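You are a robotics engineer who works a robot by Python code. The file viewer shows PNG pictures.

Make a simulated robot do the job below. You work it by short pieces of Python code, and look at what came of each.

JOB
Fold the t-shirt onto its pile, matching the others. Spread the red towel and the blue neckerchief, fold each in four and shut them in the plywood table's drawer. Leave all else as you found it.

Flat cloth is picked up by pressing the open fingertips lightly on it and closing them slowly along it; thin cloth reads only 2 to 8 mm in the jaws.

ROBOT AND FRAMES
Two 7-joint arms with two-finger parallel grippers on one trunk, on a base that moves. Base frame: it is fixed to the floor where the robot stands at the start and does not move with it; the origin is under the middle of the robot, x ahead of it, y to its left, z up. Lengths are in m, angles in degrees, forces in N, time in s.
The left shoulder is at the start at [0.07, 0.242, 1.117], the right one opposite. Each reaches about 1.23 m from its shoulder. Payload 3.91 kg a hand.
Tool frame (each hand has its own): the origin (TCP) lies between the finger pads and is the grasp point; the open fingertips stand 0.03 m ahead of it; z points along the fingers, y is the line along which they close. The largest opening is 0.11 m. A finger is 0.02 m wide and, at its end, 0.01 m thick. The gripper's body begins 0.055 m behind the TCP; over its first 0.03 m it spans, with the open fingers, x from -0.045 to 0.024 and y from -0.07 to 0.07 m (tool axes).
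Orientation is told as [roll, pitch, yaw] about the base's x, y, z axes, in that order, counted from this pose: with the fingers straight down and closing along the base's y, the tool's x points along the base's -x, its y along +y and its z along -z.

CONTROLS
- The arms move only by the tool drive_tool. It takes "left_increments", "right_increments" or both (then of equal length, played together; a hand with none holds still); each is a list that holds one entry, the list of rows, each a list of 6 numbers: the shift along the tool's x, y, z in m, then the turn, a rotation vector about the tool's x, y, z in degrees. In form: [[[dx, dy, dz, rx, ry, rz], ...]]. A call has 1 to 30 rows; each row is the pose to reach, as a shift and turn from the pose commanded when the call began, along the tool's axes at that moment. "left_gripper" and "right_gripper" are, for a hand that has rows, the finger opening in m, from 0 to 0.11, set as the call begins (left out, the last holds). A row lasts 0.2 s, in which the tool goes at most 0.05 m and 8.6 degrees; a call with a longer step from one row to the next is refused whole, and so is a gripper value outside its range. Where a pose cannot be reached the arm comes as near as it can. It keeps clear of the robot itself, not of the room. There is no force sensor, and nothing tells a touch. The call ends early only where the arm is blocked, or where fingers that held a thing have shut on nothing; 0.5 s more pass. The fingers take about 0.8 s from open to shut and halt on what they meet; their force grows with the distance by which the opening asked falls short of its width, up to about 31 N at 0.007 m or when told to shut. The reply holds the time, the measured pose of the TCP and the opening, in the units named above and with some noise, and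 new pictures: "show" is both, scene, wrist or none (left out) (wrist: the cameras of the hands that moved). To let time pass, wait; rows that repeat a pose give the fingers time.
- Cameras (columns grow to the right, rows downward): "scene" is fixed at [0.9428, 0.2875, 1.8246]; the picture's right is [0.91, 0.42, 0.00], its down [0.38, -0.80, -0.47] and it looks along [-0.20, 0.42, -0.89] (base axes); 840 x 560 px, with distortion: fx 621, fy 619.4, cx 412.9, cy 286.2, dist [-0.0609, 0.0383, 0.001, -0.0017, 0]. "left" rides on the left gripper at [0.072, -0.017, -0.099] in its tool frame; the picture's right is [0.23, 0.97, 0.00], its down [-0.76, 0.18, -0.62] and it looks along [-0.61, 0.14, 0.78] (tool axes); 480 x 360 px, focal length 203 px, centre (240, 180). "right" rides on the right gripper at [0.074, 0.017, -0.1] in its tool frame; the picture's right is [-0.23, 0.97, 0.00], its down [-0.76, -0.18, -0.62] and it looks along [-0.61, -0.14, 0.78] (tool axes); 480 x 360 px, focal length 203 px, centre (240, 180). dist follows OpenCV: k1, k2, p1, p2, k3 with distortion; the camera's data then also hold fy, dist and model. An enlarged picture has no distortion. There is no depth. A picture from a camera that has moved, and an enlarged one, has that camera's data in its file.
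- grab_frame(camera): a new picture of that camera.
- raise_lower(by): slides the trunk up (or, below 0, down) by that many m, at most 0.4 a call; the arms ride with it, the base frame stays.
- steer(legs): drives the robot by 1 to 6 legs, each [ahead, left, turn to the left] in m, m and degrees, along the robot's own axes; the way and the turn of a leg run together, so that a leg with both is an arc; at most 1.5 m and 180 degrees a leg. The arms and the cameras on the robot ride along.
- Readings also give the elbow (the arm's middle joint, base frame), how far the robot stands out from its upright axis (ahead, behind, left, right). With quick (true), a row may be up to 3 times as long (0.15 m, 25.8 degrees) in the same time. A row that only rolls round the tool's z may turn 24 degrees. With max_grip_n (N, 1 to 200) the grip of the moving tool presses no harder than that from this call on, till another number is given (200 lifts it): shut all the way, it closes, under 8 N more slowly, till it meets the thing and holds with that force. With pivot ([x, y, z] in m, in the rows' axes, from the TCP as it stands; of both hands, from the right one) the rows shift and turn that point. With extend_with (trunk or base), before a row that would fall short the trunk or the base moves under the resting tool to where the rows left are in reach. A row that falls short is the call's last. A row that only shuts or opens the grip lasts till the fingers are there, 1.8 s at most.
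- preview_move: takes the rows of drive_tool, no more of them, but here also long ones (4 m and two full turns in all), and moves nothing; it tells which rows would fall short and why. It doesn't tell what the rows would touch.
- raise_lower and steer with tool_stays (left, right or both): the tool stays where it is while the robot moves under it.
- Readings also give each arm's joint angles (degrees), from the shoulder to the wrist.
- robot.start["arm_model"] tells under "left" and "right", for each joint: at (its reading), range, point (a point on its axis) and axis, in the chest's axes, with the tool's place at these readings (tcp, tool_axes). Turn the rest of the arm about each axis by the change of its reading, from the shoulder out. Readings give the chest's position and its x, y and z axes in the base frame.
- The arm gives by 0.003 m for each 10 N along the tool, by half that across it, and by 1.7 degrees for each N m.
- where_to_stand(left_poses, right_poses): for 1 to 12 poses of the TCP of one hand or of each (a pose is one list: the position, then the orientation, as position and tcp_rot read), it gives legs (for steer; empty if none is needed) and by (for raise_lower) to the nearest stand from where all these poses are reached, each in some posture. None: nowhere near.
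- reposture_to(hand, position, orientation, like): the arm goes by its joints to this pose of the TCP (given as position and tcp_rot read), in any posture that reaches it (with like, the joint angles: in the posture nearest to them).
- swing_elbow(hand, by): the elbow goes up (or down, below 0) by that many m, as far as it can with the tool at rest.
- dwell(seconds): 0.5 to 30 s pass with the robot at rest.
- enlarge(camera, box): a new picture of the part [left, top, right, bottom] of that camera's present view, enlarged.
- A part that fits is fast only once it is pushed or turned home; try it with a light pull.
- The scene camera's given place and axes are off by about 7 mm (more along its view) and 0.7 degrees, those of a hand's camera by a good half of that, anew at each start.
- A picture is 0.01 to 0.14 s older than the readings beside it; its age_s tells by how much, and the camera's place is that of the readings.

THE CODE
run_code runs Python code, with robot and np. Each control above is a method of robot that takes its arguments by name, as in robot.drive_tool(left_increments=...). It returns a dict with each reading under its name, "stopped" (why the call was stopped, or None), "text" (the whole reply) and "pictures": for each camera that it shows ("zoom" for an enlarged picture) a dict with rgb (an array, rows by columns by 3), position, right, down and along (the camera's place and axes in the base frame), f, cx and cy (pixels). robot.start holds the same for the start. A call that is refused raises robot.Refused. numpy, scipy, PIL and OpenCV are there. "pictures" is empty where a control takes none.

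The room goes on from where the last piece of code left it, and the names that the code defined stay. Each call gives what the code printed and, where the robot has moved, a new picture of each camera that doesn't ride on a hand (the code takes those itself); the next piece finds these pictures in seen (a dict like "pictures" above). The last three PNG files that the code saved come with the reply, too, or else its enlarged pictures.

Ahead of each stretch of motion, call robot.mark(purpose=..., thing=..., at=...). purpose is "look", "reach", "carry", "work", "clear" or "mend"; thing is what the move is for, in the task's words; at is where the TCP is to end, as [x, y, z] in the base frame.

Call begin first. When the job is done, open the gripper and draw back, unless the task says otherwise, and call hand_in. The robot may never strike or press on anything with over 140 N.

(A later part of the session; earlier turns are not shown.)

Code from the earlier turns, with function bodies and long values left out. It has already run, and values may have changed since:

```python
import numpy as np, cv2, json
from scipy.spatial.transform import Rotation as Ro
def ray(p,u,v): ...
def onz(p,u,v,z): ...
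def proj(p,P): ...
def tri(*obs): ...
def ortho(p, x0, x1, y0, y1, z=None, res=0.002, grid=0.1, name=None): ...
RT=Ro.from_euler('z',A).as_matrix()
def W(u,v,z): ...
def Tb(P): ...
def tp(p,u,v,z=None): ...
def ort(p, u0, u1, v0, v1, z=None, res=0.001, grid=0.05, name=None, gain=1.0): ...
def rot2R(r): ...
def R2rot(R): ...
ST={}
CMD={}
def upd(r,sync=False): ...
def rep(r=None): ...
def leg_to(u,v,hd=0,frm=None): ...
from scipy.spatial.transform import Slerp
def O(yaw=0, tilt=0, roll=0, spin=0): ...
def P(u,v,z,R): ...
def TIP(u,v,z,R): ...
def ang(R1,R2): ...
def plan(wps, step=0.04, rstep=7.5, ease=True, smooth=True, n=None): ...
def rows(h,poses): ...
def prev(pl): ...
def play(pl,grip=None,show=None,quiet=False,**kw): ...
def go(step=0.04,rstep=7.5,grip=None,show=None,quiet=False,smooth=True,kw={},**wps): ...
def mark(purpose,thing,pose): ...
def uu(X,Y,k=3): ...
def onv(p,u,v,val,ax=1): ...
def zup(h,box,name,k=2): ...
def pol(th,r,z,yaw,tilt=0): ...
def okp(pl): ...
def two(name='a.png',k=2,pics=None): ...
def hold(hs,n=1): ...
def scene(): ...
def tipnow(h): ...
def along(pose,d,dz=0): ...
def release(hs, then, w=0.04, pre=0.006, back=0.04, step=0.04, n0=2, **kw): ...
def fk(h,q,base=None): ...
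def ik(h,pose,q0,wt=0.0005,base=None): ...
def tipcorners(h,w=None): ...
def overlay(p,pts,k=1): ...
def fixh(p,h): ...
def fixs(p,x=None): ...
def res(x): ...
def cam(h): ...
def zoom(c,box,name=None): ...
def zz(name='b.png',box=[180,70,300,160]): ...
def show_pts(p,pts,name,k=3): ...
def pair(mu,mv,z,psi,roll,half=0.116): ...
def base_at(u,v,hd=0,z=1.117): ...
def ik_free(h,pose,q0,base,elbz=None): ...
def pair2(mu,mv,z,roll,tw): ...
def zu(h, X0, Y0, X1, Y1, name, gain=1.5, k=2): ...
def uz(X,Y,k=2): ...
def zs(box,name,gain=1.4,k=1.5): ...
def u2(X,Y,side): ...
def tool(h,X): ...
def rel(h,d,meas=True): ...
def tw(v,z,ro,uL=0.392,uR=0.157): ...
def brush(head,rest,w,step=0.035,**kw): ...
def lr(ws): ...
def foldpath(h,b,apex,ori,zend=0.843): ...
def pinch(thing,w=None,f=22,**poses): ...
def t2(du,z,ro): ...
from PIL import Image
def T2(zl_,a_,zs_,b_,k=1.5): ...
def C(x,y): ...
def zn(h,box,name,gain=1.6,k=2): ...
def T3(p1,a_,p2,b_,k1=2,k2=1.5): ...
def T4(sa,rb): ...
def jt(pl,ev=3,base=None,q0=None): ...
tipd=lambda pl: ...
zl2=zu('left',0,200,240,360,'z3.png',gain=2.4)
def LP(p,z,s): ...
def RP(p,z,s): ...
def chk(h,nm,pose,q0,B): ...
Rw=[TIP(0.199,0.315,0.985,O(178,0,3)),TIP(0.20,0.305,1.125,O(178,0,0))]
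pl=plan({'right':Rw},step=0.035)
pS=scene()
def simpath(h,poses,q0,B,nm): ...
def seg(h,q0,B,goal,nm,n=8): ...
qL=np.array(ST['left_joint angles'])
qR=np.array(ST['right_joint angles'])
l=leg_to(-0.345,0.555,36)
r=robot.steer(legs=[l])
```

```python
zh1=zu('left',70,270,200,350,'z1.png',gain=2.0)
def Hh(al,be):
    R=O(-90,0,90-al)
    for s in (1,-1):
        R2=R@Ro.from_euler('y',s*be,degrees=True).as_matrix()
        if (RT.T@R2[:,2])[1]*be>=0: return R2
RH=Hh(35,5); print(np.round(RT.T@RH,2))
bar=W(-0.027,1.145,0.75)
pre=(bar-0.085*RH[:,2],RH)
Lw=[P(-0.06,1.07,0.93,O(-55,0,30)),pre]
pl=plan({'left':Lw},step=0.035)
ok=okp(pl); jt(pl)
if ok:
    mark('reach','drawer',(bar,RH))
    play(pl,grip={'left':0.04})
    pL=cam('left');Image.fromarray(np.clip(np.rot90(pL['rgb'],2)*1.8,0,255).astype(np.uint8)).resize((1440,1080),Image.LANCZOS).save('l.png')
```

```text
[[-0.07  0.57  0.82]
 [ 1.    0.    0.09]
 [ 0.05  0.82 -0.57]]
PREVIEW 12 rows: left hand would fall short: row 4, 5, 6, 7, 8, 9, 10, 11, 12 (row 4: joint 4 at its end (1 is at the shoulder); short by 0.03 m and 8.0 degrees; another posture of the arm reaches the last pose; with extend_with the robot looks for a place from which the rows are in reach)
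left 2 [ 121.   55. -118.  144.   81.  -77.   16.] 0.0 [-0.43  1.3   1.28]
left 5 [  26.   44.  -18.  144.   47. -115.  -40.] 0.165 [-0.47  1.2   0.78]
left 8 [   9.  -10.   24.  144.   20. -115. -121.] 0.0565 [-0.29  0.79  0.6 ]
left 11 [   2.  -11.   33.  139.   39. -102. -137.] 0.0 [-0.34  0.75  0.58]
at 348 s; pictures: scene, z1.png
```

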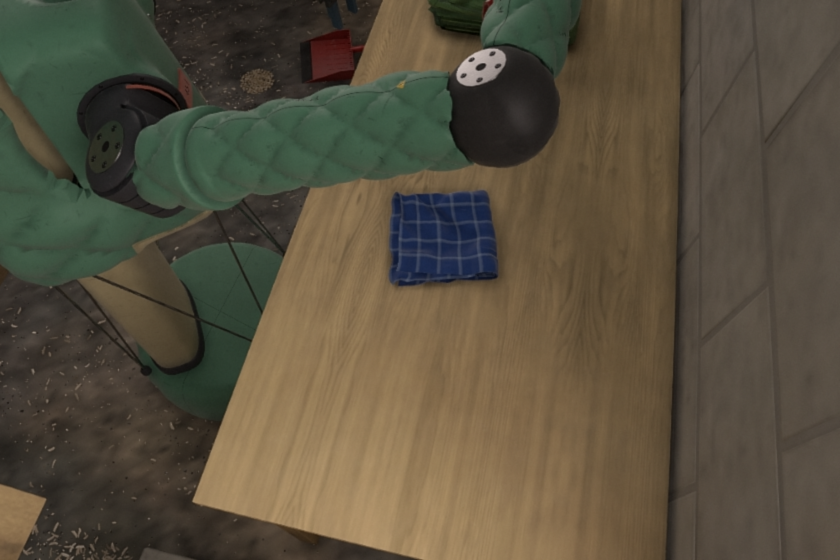

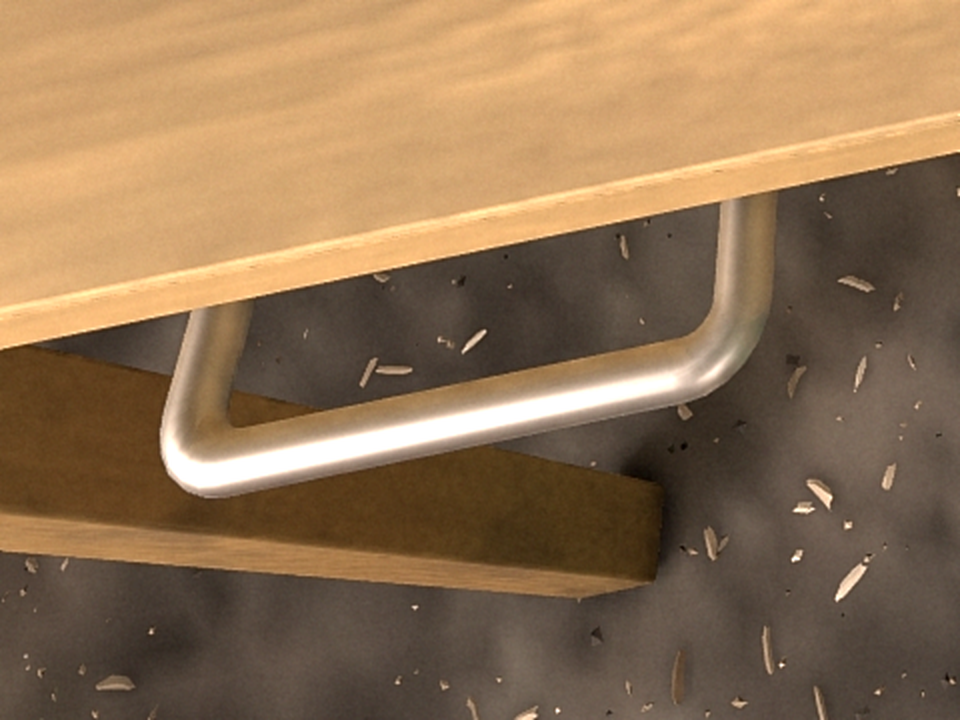

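```python
for z in (0.75,): print('bar ends',np.round(tp(zh1,*uz(195,462),z),4),np.round(tp(zh1,*uz(740,360),z),4),'edge',np.round(tp(zh1,*uz(480,210),0.82),4))
RH=Hh(40,-8)
pre=(bar-0.085*RH[:,2],RH)
Lw=[P(-0.04,1.10,0.965,O(-40,-5,12)),P(-0.075,1.16,0.885,O(-70,-8,33)),pre]
pl=plan({'left':Lw},step=0.035)
ok=okp(pl); jt(pl,2)
H2=(W(-0.35,1.145,0.75),RH)
pl2=plan({'left':Lw+[(bar,RH),H2]},step=0.048,smooth=False); print(len(pl2['left'])); okp(pl2); jt(pl2,4)
```

```text
bar ends [-0.0258  1.195   0.75  ] [-0.0259  1.0803  0.75  ] edge [-0.0092  1.1004  0.82  ]
PREVIEW 16 rows: every row is in reach
left 1 [ 121.   51. -115.  138.   95.  -80.   21.] 0.0 [-0.4   1.29  1.3 ]
left 3 [ 121.   58. -119.  136.   90.  -81.    5.] 0.0 [-0.45  1.3   1.27]
left 5 [ 121.   62. -122.  136.   82.  -80.   -7.] 0.0 [-0.49  1.3   1.25]
left 7 [ 119.   69. -125.  138.   68.  -74.  -20.] 0.0 [-0.55  1.3   1.21]
left 9 [ 116.   76. -128.  140.   54.  -65.  -31.] 0.0 [-0.6   1.29  1.17]
left 11 [ 114.   83. -131.  139.   49.  -49.  -42.] 0.0 [-0.65  1.27  1.14]
left 13 [ 111.   87. -134.  136.   53.  -30.  -58.] 0.0 [-0.69  1.25  1.12]
left 15 [ 109.   88. -137.  133.   66.  -19.  -76.] 0.0 [-0.69  1.25  1.11]
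23
PREVIEW 23 rows: every row is in reach
left 3 [ 121.   60. -121.  135.   86.  -81.   -3.] 0.0 [-0.48  1.3   1.26]
left 7 [ 117.   73. -128.  140.   58.  -68.  -26.] 0.0 [-0.58  1.3   1.19]
left 11 [ 112.   86. -134.  137.   50.  -35.  -52.] 0.0 [-0.68  1.26  1.12]
left 15 [  93.   79. -127.  129.   39.  -15.  -50.] 0.0 [-0.62  1.29  1.11]
left 19 [  89.  106. -126.  135.   90.  -16. -117.] 0.0 [-0.83  1.14  1.1 ]
left 22 [  94.  123. -129.  135.  110.  -29. -146.] 0.0 [-0.92  1.01  1.08]
at 348 s; pictures: scene
```

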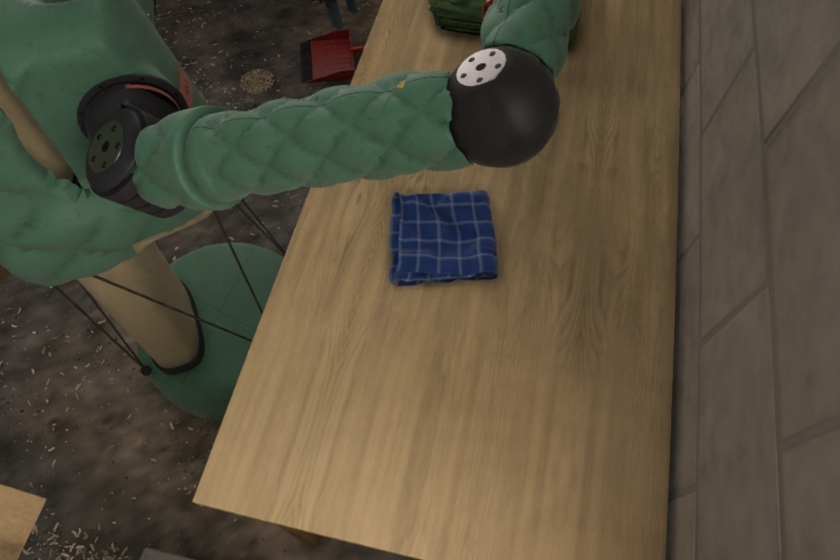

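```python
pR=cam('right');Image.fromarray(np.clip(np.rot90(pR['rgb'],2)*1.6,0,255).astype(np.uint8)).resize((1440,1080),Image.LANCZOS).save('r.png')
for q_ in [(-0.92,1.0,1.08),(-0.92,1.0,0.8),(-0.92,1.0,0.0),(-0.92,0.5,0.8),(-0.85,1.1,1.1)]:
    x=proj(pR,W(*q_))[0]; print(q_,np.round((np.array([480,360])-x)*3))
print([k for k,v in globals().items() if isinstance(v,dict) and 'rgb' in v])
p0=robot.start['pictures']; print({k:(np.round(Tb(np.array(v['position'])),2),np.round(RT.T@np.array(v['along']),2)) for k,v in p0.items()})
for k,v in list(globals().items()):
    if isinstance(v,dict) and 'rgb' in v and v['rgb'].shape[1]==480:
        X=W(-0.92,1.0,1.0); d=(X-np.array(v['position']))@np.array(v['along']); x=proj(v,X)[0]
        if d>0 and 0<x[0]<480 and 0<x[1]<360: print(k,np.round(x))
```

```text
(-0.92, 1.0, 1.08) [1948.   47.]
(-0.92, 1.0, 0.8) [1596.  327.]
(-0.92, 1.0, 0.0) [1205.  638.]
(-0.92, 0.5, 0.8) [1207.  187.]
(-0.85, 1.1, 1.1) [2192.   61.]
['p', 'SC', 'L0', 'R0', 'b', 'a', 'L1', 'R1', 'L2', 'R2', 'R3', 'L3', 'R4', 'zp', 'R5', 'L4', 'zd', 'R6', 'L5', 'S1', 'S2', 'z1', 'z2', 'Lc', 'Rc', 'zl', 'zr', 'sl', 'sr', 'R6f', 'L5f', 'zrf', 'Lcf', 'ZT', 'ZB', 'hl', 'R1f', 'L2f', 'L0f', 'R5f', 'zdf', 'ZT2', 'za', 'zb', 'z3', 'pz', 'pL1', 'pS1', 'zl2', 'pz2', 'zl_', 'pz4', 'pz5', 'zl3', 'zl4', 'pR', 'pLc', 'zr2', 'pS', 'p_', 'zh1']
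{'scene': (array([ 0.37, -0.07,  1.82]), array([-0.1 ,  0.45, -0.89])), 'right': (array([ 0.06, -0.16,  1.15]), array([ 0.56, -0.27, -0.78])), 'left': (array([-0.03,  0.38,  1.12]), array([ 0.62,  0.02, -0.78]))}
at 348 s; pictures: r.png
```

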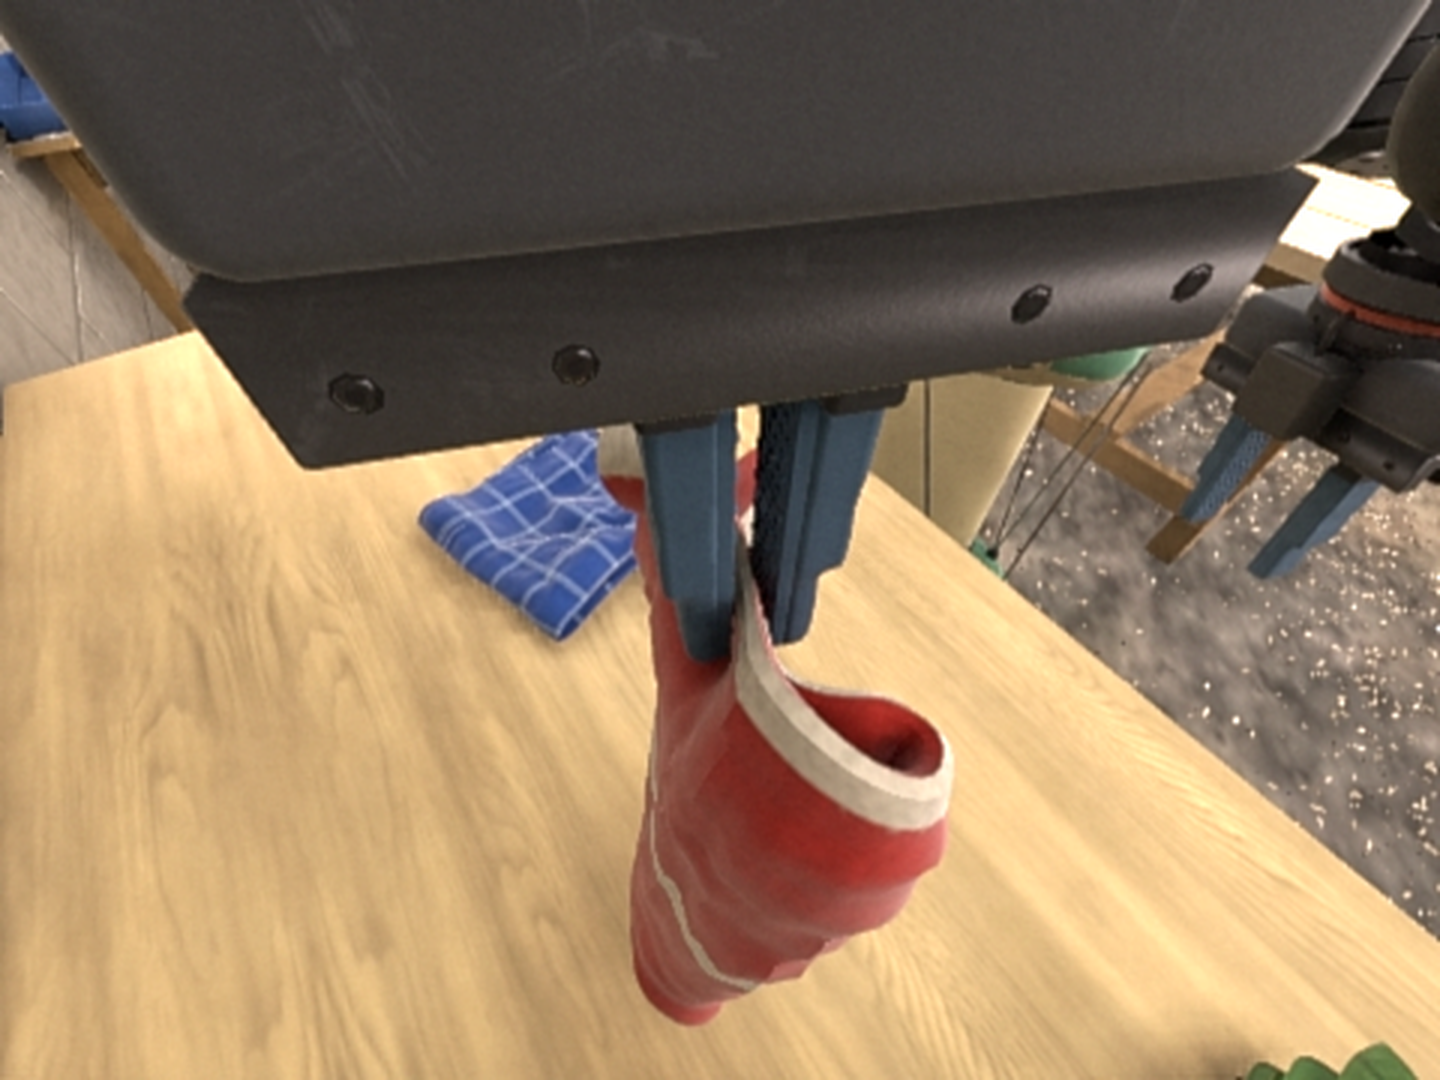

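```python
def u3(X,Y): return (480-X/3,360-Y/3)
print('foot',np.round(tp(pR,*u3(1165,560),0.0),2))
for z in (0.6,0.7,0.8,0.9,1.0):
    print(z,[np.round(tp(pR,*u3(*px),z)[:2],2) for px in [(1280,245),(1335,265),(1315,175),(1400,195)]])
zr=zu('right',400,40,480,130,'z1.png',gain=1.2)
```

```text
foot [-1.05  0.82  0.  ]
0.6 [array([-1.34,  0.54]), array([-1.34,  0.65]), array([-1.76,  0.42]), array([-1.8 ,  0.59])]
0.7 [array([-1.08,  0.61]), array([-1.08,  0.7 ]), array([-1.44,  0.5 ]), array([-1.47,  0.64])]
0.8 [array([-0.82,  0.67]), array([-0.82,  0.74]), array([-1.11,  0.58]), array([-1.14,  0.7 ])]
0.9 [array([-0.56,  0.73]), array([-0.56,  0.79]), array([-0.79,  0.66]), array([-0.81,  0.75])]
1.0 [array([-0.3 ,  0.79]), array([-0.3 ,  0.83]), array([-0.46,  0.74]), array([-0.48,  0.81])]
at 348 s; pictures: z1.png
```

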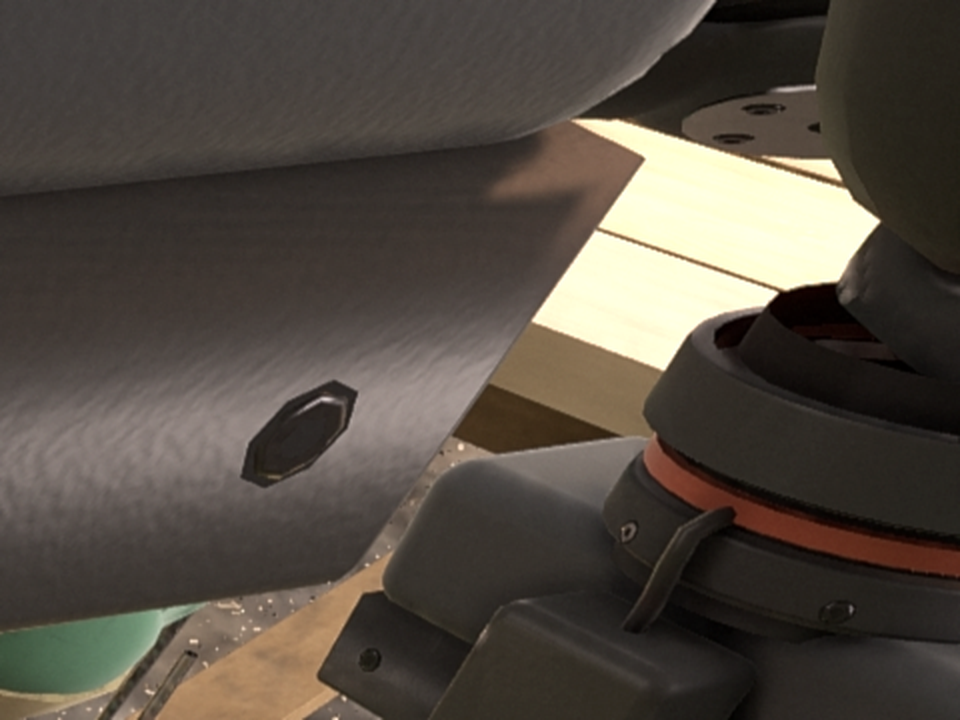

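```python
bar=W(-0.026,1.140,0.75)
pre=(bar-0.085*RH[:,2],RH)
Lw=[P(-0.04,1.10,0.965,O(-40,-5,12)),P(-0.075,1.158,0.885,O(-70,-8,33)),pre]
pl=plan({'left':Lw},step=0.035)
assert okp(pl)
mark('reach','drawer',(bar,RH))
play(pl,grip={'left':0.036})
pL=cam('left');Image.fromarray(np.clip(np.rot90(pL['rgb'],2)*1.8,0,255).astype(np.uint8)).resize((1440,1080),Image.LANCZOS).save('l.png')
```

```text
PREVIEW 16 rows: every row is in reach
left [-0.0909  1.1523  0.8038] rot [ 50.3  -5.  -96.1] w 0.0358 err [-0.0005  0.0005 -0.0003] elb [-0.7   1.26  1.1 ] [99.7, 88.2, -126.7, 135.4, 59.1, -21.0, -70.3]
right [0.3182 0.89   1.1553] rot [   0.1    0.1 -111.7] w 0.0078 err [-0.0005  0.0002  0.0003] elb [0.34 0.38 1.36] [123.4, 36.3, -108.1, 102.6, -64.1, 86.9, 28.3]
t 352.2 base [-0.3476  0.5522] 35.5 chest z 1.1161 out [0.83, 0.27, 0.87, 0.62] stopped None
at 352 s; pictures: scene, l.png
```

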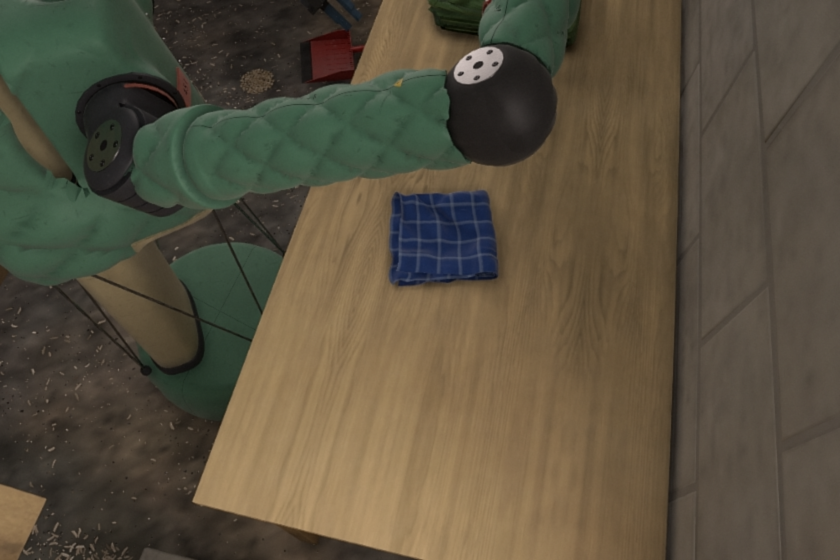

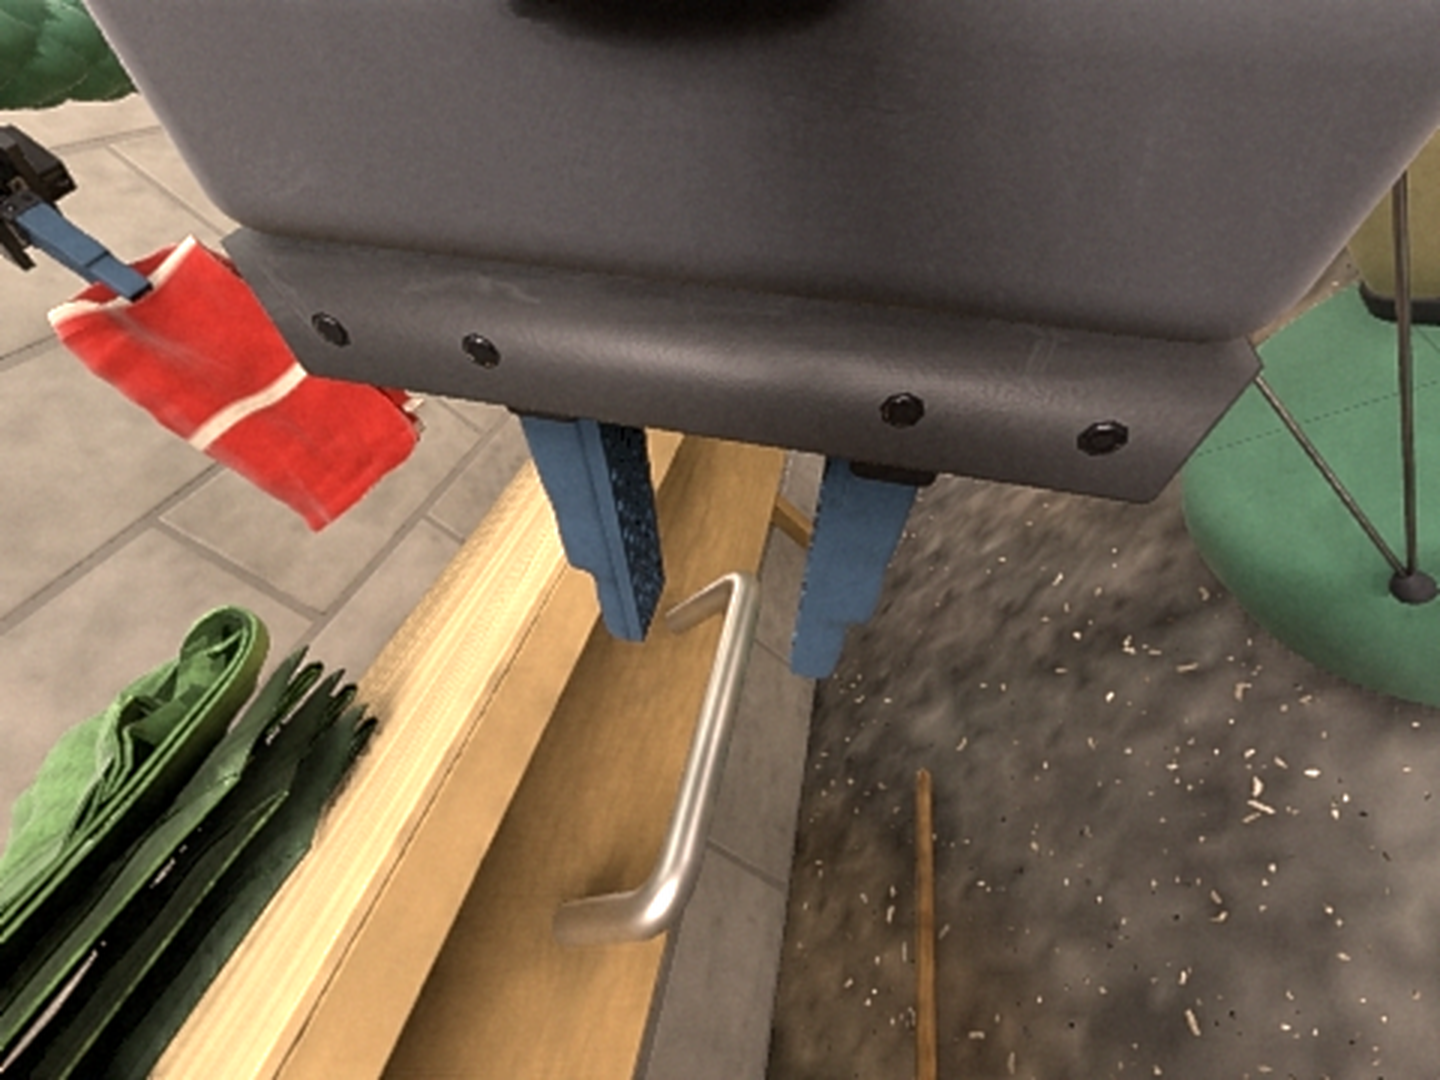

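```python
E=[]
for a_,b_ in [((660,915),(200,458)),((738,585),(730,358))]:
    r=tri((pL,)+u3(*a_),(zh1,)+tuple(uz(*b_))); E.append(r[0]); print(np.round(Tb(r[0]),4),r[1])
c=(E[0]+E[1])/2; print('centre',np.round(Tb(c),4),'tool',np.round(tool('left',c),4))
hv=Tb(E[0])[1]
print('post foot',np.round(Tb(W(*onv(pL,*u3(562,922),hv+0.002))) if False else onv(pL,*u3(562,922),hv+0.002),4))
for nm,px in [('panel bottom',(660,975)),('panel bottom2',(770,545))]:
    print(nm,np.round(onv(pL,*u3(*px),0.02,0),4))
print('table lower edge',np.round(onv(pL,*u3(480,870),-0.008,0),4),'upper',np.round(onv(pL,*u3(415,830),-0.008,0),4))
```

```text
[-0.0238  1.1969  0.7488] [0.0018, 0.0018]
[-0.0228  1.084   0.7515] [0.0033, 0.0033]
centre [-0.0233  1.1405  0.7501] tool [0.0001 0.0023 0.0872]
post foot [0.0221 1.1989 0.7526]
panel bottom [0.02   1.2009 0.7157]
panel bottom2 [0.02   1.0048 0.7148]
table lower edge [-0.008   1.2028  0.7923] upper [-0.008   1.2013  0.8104]
at 352 s; pictures: none, as the robot has not moved
```

```python
bar=W(-0.0233,1.1405,0.750)
g=(bar-0.005*RH[:,2],RH)
mark('reach','drawer',g)
go(step=0.025,left=[g],grip={'left':0.031},quiet=True)
mark('work','drawer',g)
play(hold(['left']),grip={'left':0.0},max_grip_n=200)
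uax=RT@np.array([1.0,0,0])
if 0.006<ST['left_gripper_width']<0.018:
    g1=(g[0]-0.12*uax,RH)
    mark('work','drawer',g1)
    go(step=0.025,left=[g1])
pL=cam('left');Image.fromarray(np.clip(np.rot90(pL['rgb'],2)*1.8,0,255).astype(np.uint8)).resize((1440,1080),Image.LANCZOS).save('l.png')
```

```text
left [-0.0281  1.1429  0.7537] rot [ 50.3  -5.4 -95.9] w 0.0118 err [-0.001   0.0017  0.0005] elb [-0.61  1.3   1.09] [88.4, 77.2, -120.6, 130.0, 36.8, -18.7, -46.1]
right [0.3183 0.89   1.1552] rot [   0.1    0.1 -111.7] w 0.0078 err [-0.0003  0.0003  0.0002] elb [0.34 0.38 1.36] [123.4, 36.3, -108.1, 102.7, -64.1, 86.9, 28.4]
t 355.6 base [-0.3476  0.5522] 35.5 chest z 1.1162 out [0.83, 0.27, 0.85, 0.62] stopped None
left [-0.1459  1.1417  0.7537] rot [ 50.4  -5.6 -96.1] w 0.0118 err [0.0012 0.0005 0.0005] elb [-0.74  1.24  1.1 ] [90.5, 92.9, -125.8, 135.8, 54.5, -15.6, -73.2]
right [0.3186 0.8897 1.1551] rot [   0.1    0.1 -111.7] w 0.0078 err [-0.     -0.0001  0.0001] elb [0.34 0.38 1.36] [123.3, 36.3, -108.1, 102.5, -64.1, 86.9, 28.3]
t 357.3 base [-0.3476  0.5522] 35.5 chest z 1.1162 out [0.83, 0.27, 0.87, 0.62] stopped None
at 358 s; pictures: scene, l.png
```

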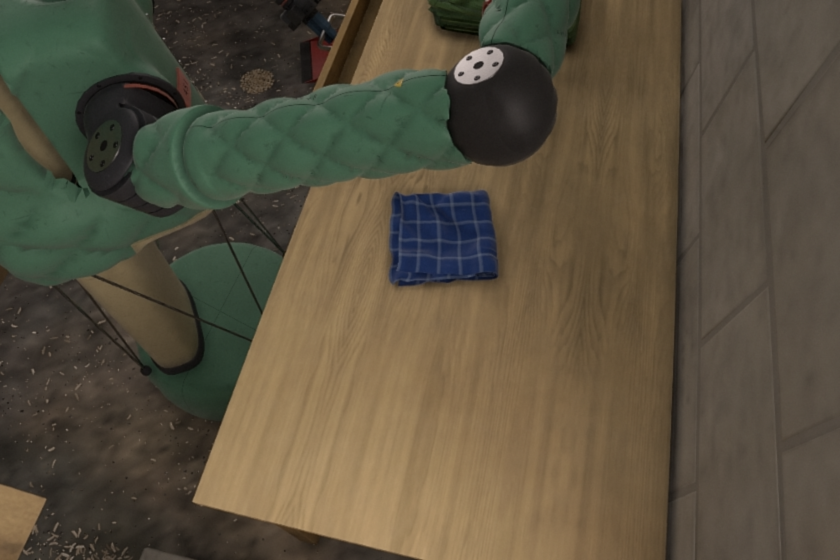

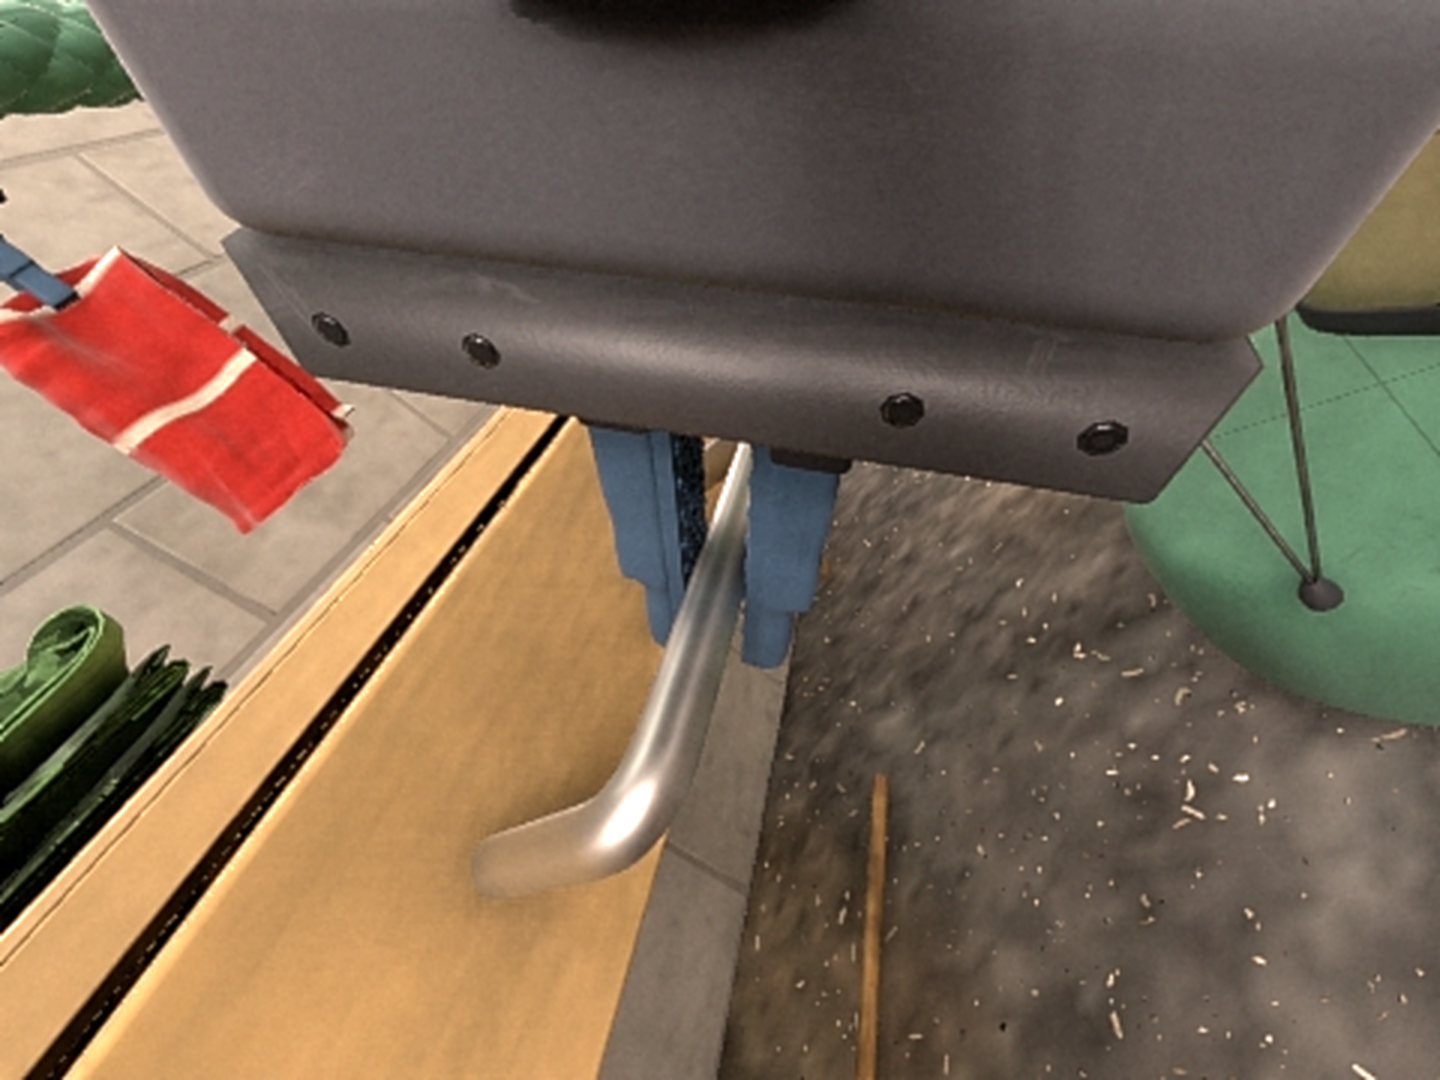

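```python
def lag(h): return float((np.array(ST[h+'_position'])-CMD[h][0])@uax)
g2=(g[0]-0.25*uax,RH)
mark('work','drawer',(g[0]-0.32*uax,RH))
go(step=0.028,left=[g2]); print('lag',lag('left'))
if lag('left')<0.003 and ST['left_elbow'][2]>0.98:
    g3=(g[0]-0.29*uax,RH); go(step=0.014,left=[g3]); print('lag',lag('left'))
    if lag('left')<0.003 and ST['left_elbow'][2]>0.98:
        g4=(g[0]-0.32*uax,RH); go(step=0.012,left=[g4]); print('lag',lag('left'))
pL=cam('left');Image.fromarray(np.clip(np.rot90(pL['rgb'],2)*1.8,0,255).astype(np.uint8)).resize((960,720),Image.LANCZOS).save('l.png')
pz=zs([200,0,400,130],'z3.png',gain=1.8,k=1.5)
```

```text
left [-0.2748  1.1405  0.7539] rot [ 50.6  -5.7 -96.2] w 0.0118 err [ 0.0023 -0.0007  0.0007] elb [-0.85  1.13  1.13] [77.6, 109.5, -118.0, 138.1, 98.7, -13.8, -126.8]
right [0.318  0.8895 1.1555] rot [   0.1    0.1 -111.7] w 0.0078 err [-0.0007 -0.0003  0.0005] elb [0.34 0.38 1.36] [123.3, 36.2, -108.2, 102.4, -64.1, 86.9, 28.2]
t 359.7 base [-0.3475  0.5523] 35.5 chest z 1.1162 out [0.83, 0.27, 0.86, 0.62] stopped None
lag 0.0023087194425029964
left [-0.3156  1.1402  0.754 ] rot [ 50.5  -5.7 -96.2] w 0.0118 err [ 0.0015 -0.001   0.0008] elb [-0.89  1.08  1.13] [81.7, 115.9, -121.8, 138.0, 109.2, -18.3, -140.9]
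right [0.3185 0.8899 1.155 ] rot [   0.1    0.1 -111.7] w 0.0078 err [-0.0001  0.0001  0.    ] elb [0.34 0.38 1.36] [123.2, 36.1, -108.2, 102.3, -64.1, 86.9, 28.2]
t 361.3 base [-0.3476  0.5522] 35.5 chest z 1.1162 out [0.83, 0.27, 0.83, 0.62] stopped None
lag 0.00152677616146343
left [-0.3458  1.1399  0.754 ] rot [ 50.4  -5.7 -96.1] w 0.0118 err [ 0.0013 -0.0013  0.0008] elb [-0.91  1.04  1.12] [84.3, 120.8, -123.7, 137.6, 113.5, -22.5, -147.9]
right [0.3183 0.8897 1.1553] rot [   0.1    0.1 -111.7] w 0.0078 err [-0.0003 -0.      0.0003] elb [0.34 0.38 1.36] [123.2, 36.1, -108.2, 102.2, -64.1, 86.9, 28.2]
t 362.7 base [-0.3475  0.5523] 35.5 chest z 1.1162 out [0.83, 0.27, 0.81, 0.62] stopped None
lag 0.0012771311437724435
at 363 s; pictures: scene, l.png, z3.png
```

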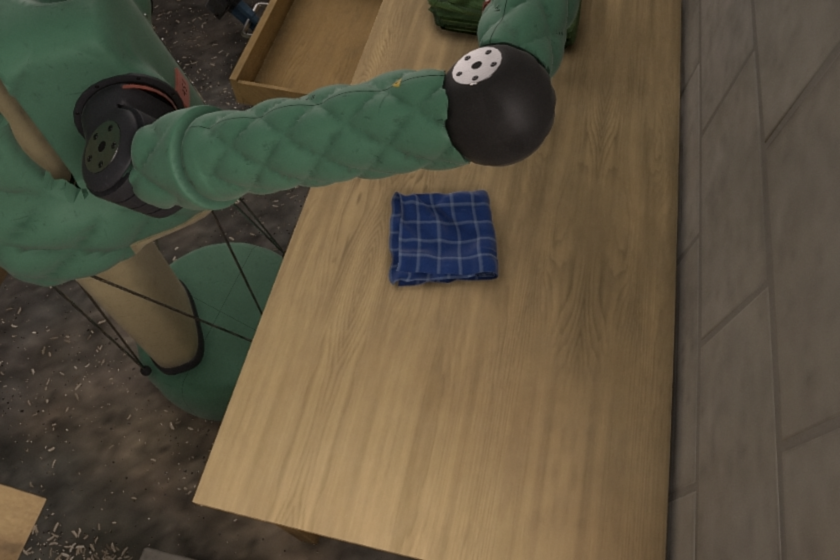

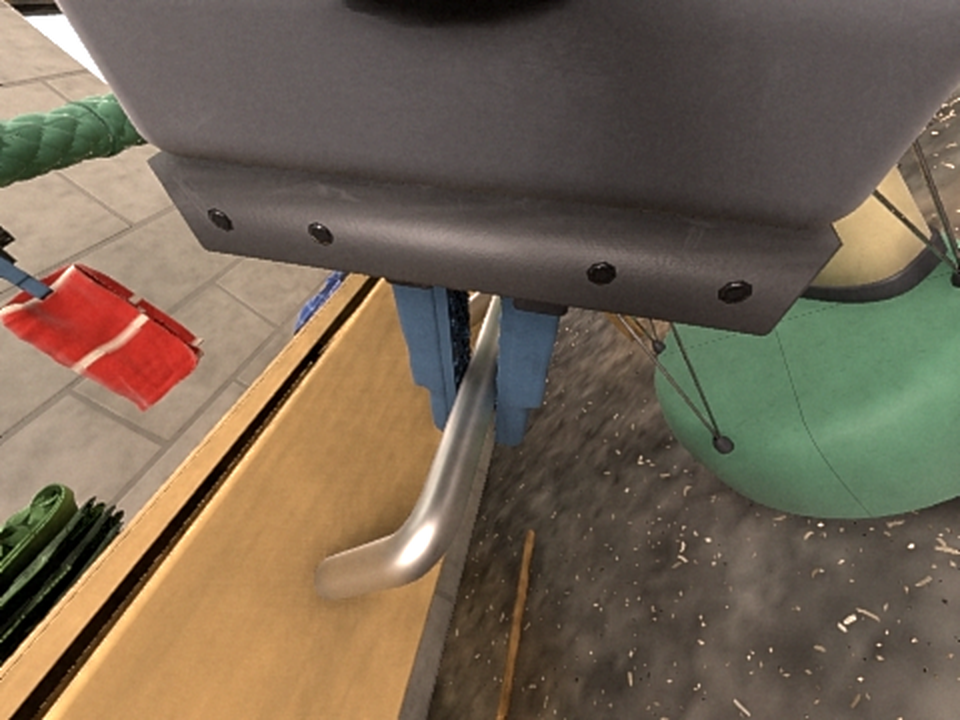

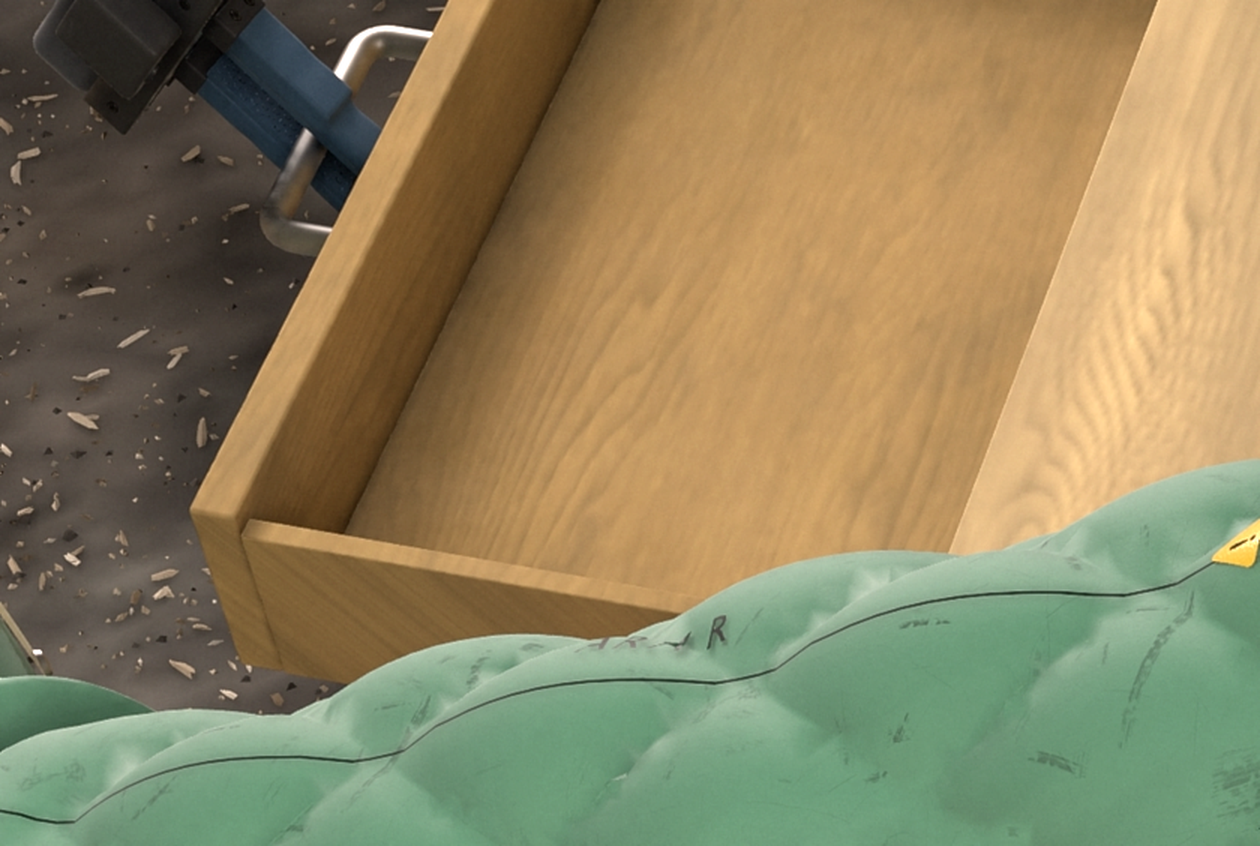

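```python
k=1.5
print('front top outer',np.round(onv(pz,192/k,510/k,-0.298,0),4),'bottom',np.round(onv(pz,245/k,665/k,-0.298,0),4))
zt=onv(pz,192/k,510/k,-0.298,0)[2]
print('front top inner',np.round(tp(pz,240/k,517/k,zt),4),np.round(tp(pz,492/k,0,zt),4))
ui=tp(pz,240/k,517/k,zt)[0]
print('floor line',np.round(onv(pz,345/k,530/k,ui,0),4),np.round(onv(pz,598/k,2/k,ui,0),4))
print('side top',np.round(onv(pz,243/k,535/k,ui,0),4),np.round(onv(pz,252/k,520/k,ui,0),4))
print('table edge',np.round(tp(pz,950/k,550/k,0.82),4),np.round(tp(pz,1155/k,2/k,0.82),4))
print('bar',np.round(tp(pz,275/k,215/k,0.75),4),np.round(tp(pz,375/k,42/k,0.75),4))
```

```text
front top outer [-0.298   0.898   0.7923] bottom [-0.298   0.898   0.7146]
front top inner [-0.2795  0.8987  0.7923] [-0.2848  1.1932  0.7923]
floor line [-0.2795  0.9652  0.7248] [-0.2795  1.2785  0.7304]
side top [-0.2795  0.8969  0.7853] [-0.2795  0.9056  0.7846]
table edge [-0.0106  0.9156  0.82  ] [-0.0141  1.2179  0.82  ]
bar [-0.3532  1.1004  0.75  ] [-0.3502  1.2089  0.75  ]
at 363 s; pictures: none, as the robot has not moved
```

```python
Rw=[TIP(0.12,0.965,1.085,O(260)),TIP(-0.06,1.005,1.055,O(270))]
plR=plan({'right':Rw},step=0.036)['right']; n=len(plR); n1=n//2
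plL=[(g[0]-(0.32+0.04*(i+1)/n)*uax,RH) for i in range(n)]
pl={'left':plL,'right':plR}
assert okp(pl)
mark('carry','red towel',Rw[-1])
play({h:pl[h][:n1] for h in pl},quiet=True); print('lag',lag('left'))
if lag('left')<0.0035: play({h:pl[h][n1:] for h in pl})
else: play({'right':plR[n1:]})
print('lag',lag('left'))
pics=two()
pz=zs([200,0,440,160],'z3.png',gain=1.8,k=1.5)
```

```text
PREVIEW 13 rows: every row is in reach
lag 0.013628505292647046
left [-0.352   1.1405  0.757 ] rot [ 51.   -5.3 -96.2] w 0.0119 err [ 0.0135 -0.0006  0.0038] elb [-0.92  1.02  1.12] [85.4, 122.7, -124.0, 137.7, 115.0, -23.8, -150.3]
right [-0.0609  1.0053  1.0852] rot [  0.   0. -90.] w 0.0078 err [-0.0009  0.0003  0.0002] elb [0.25 0.63 1.4 ] [121.9, 8.0, -99.1, 114.0, -62.4, 74.3, 44.9]
t 367.4 base [-0.3475  0.5523] 35.5 chest z 1.1159 out [0.63, 0.28, 0.8, 0.36] stopped None
lag 0.013530763703218436
at 369 s; pictures: scene, a.png, z3.png
```

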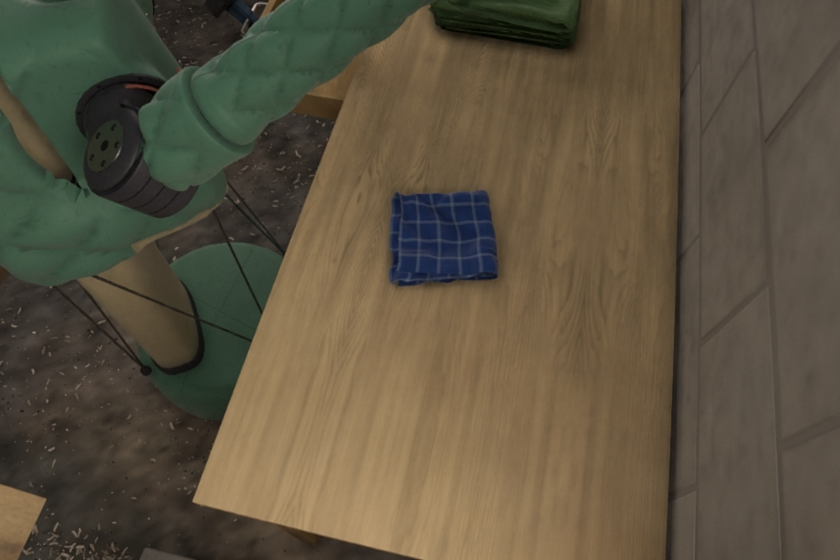

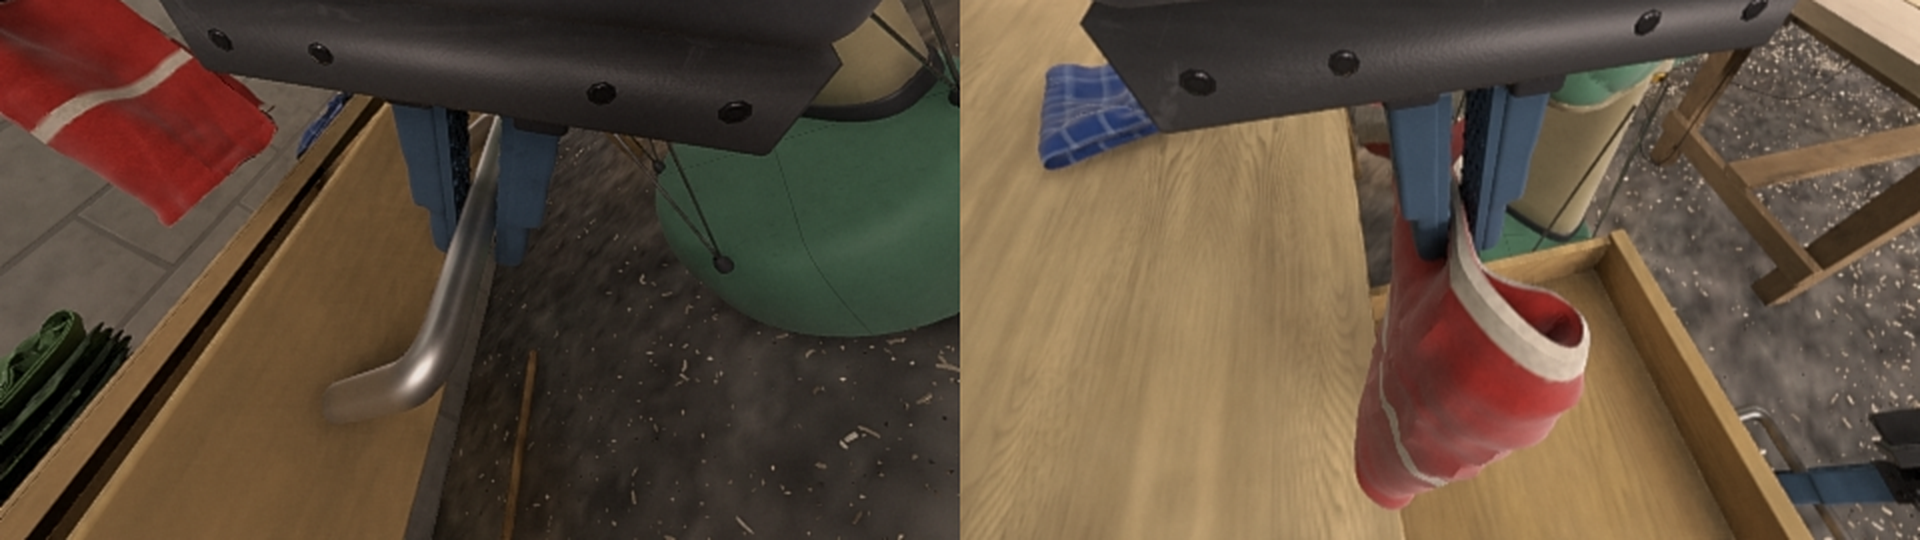

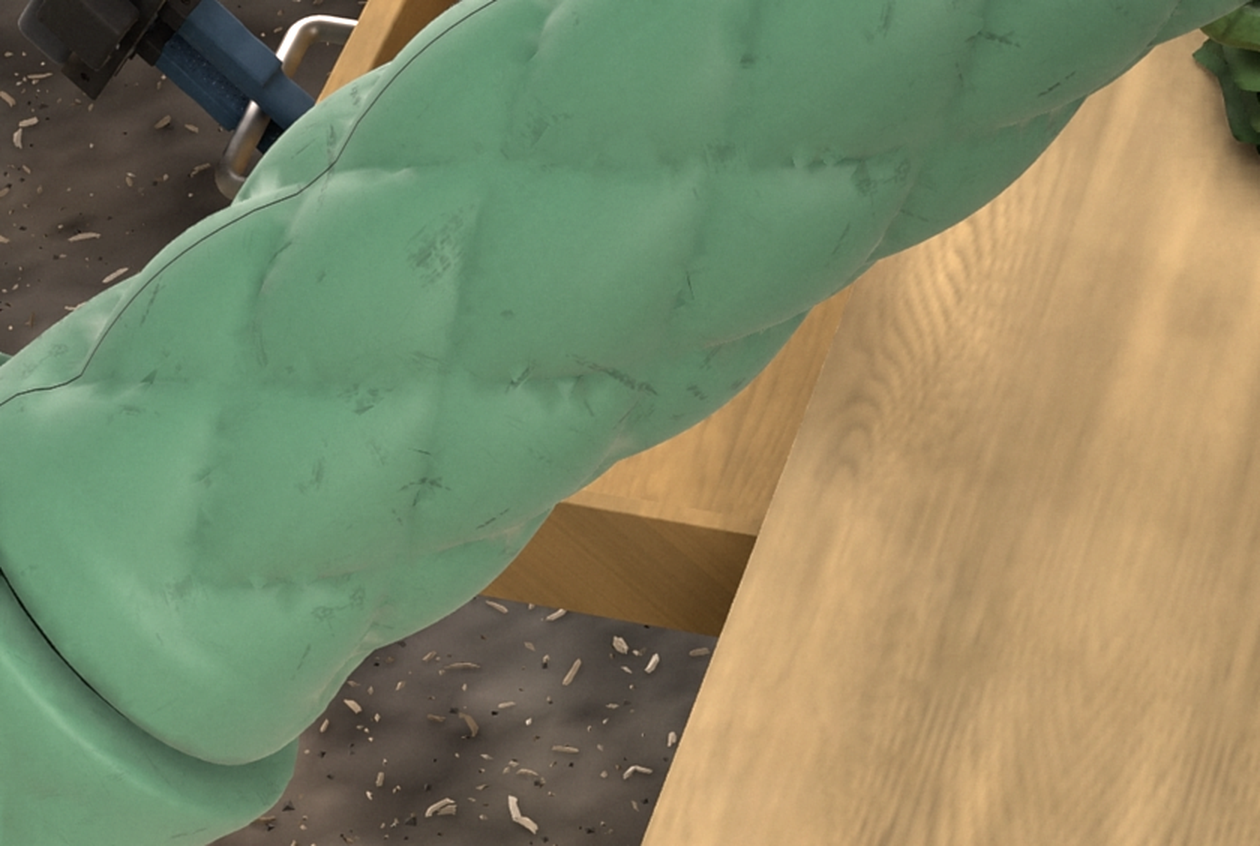

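```python
gl=(g[0]-0.3225*uax,RH)
mark('work','drawer',gl)
go(step=0.02,left=[gl]); print('lag',lag('left'))
pics=two()
zl=zu('left',0,60,180,220,'z1.png',gain=2.0)
zr=zu('right',170,220,350,360,'z2.png',gain=1.6)
```

```text
left [-0.352   1.1405  0.7571] rot [ 50.7  -5.5 -96. ] w 0.0119 err [-0.0024 -0.0006  0.0039] elb [-0.92  1.03  1.12] [84.4, 121.7, -123.3, 137.8, 113.8, -23.1, -148.3]
right [-0.0631  1.0066  1.0856] rot [  0.    0.  -89.9] w 0.0078 err [-0.0031  0.0016  0.0006] elb [0.25 0.63 1.4 ] [121.7, 8.3, -99.2, 113.8, -62.4, 74.4, 44.5]
t 370.6 base [-0.346   0.5537] 35.4 chest z 1.1158 out [0.62, 0.28, 0.81, 0.36] stopped None
lag -0.0024307747583200657
at 373 s; pictures: scene, a.png, z1.png, z2.png
```

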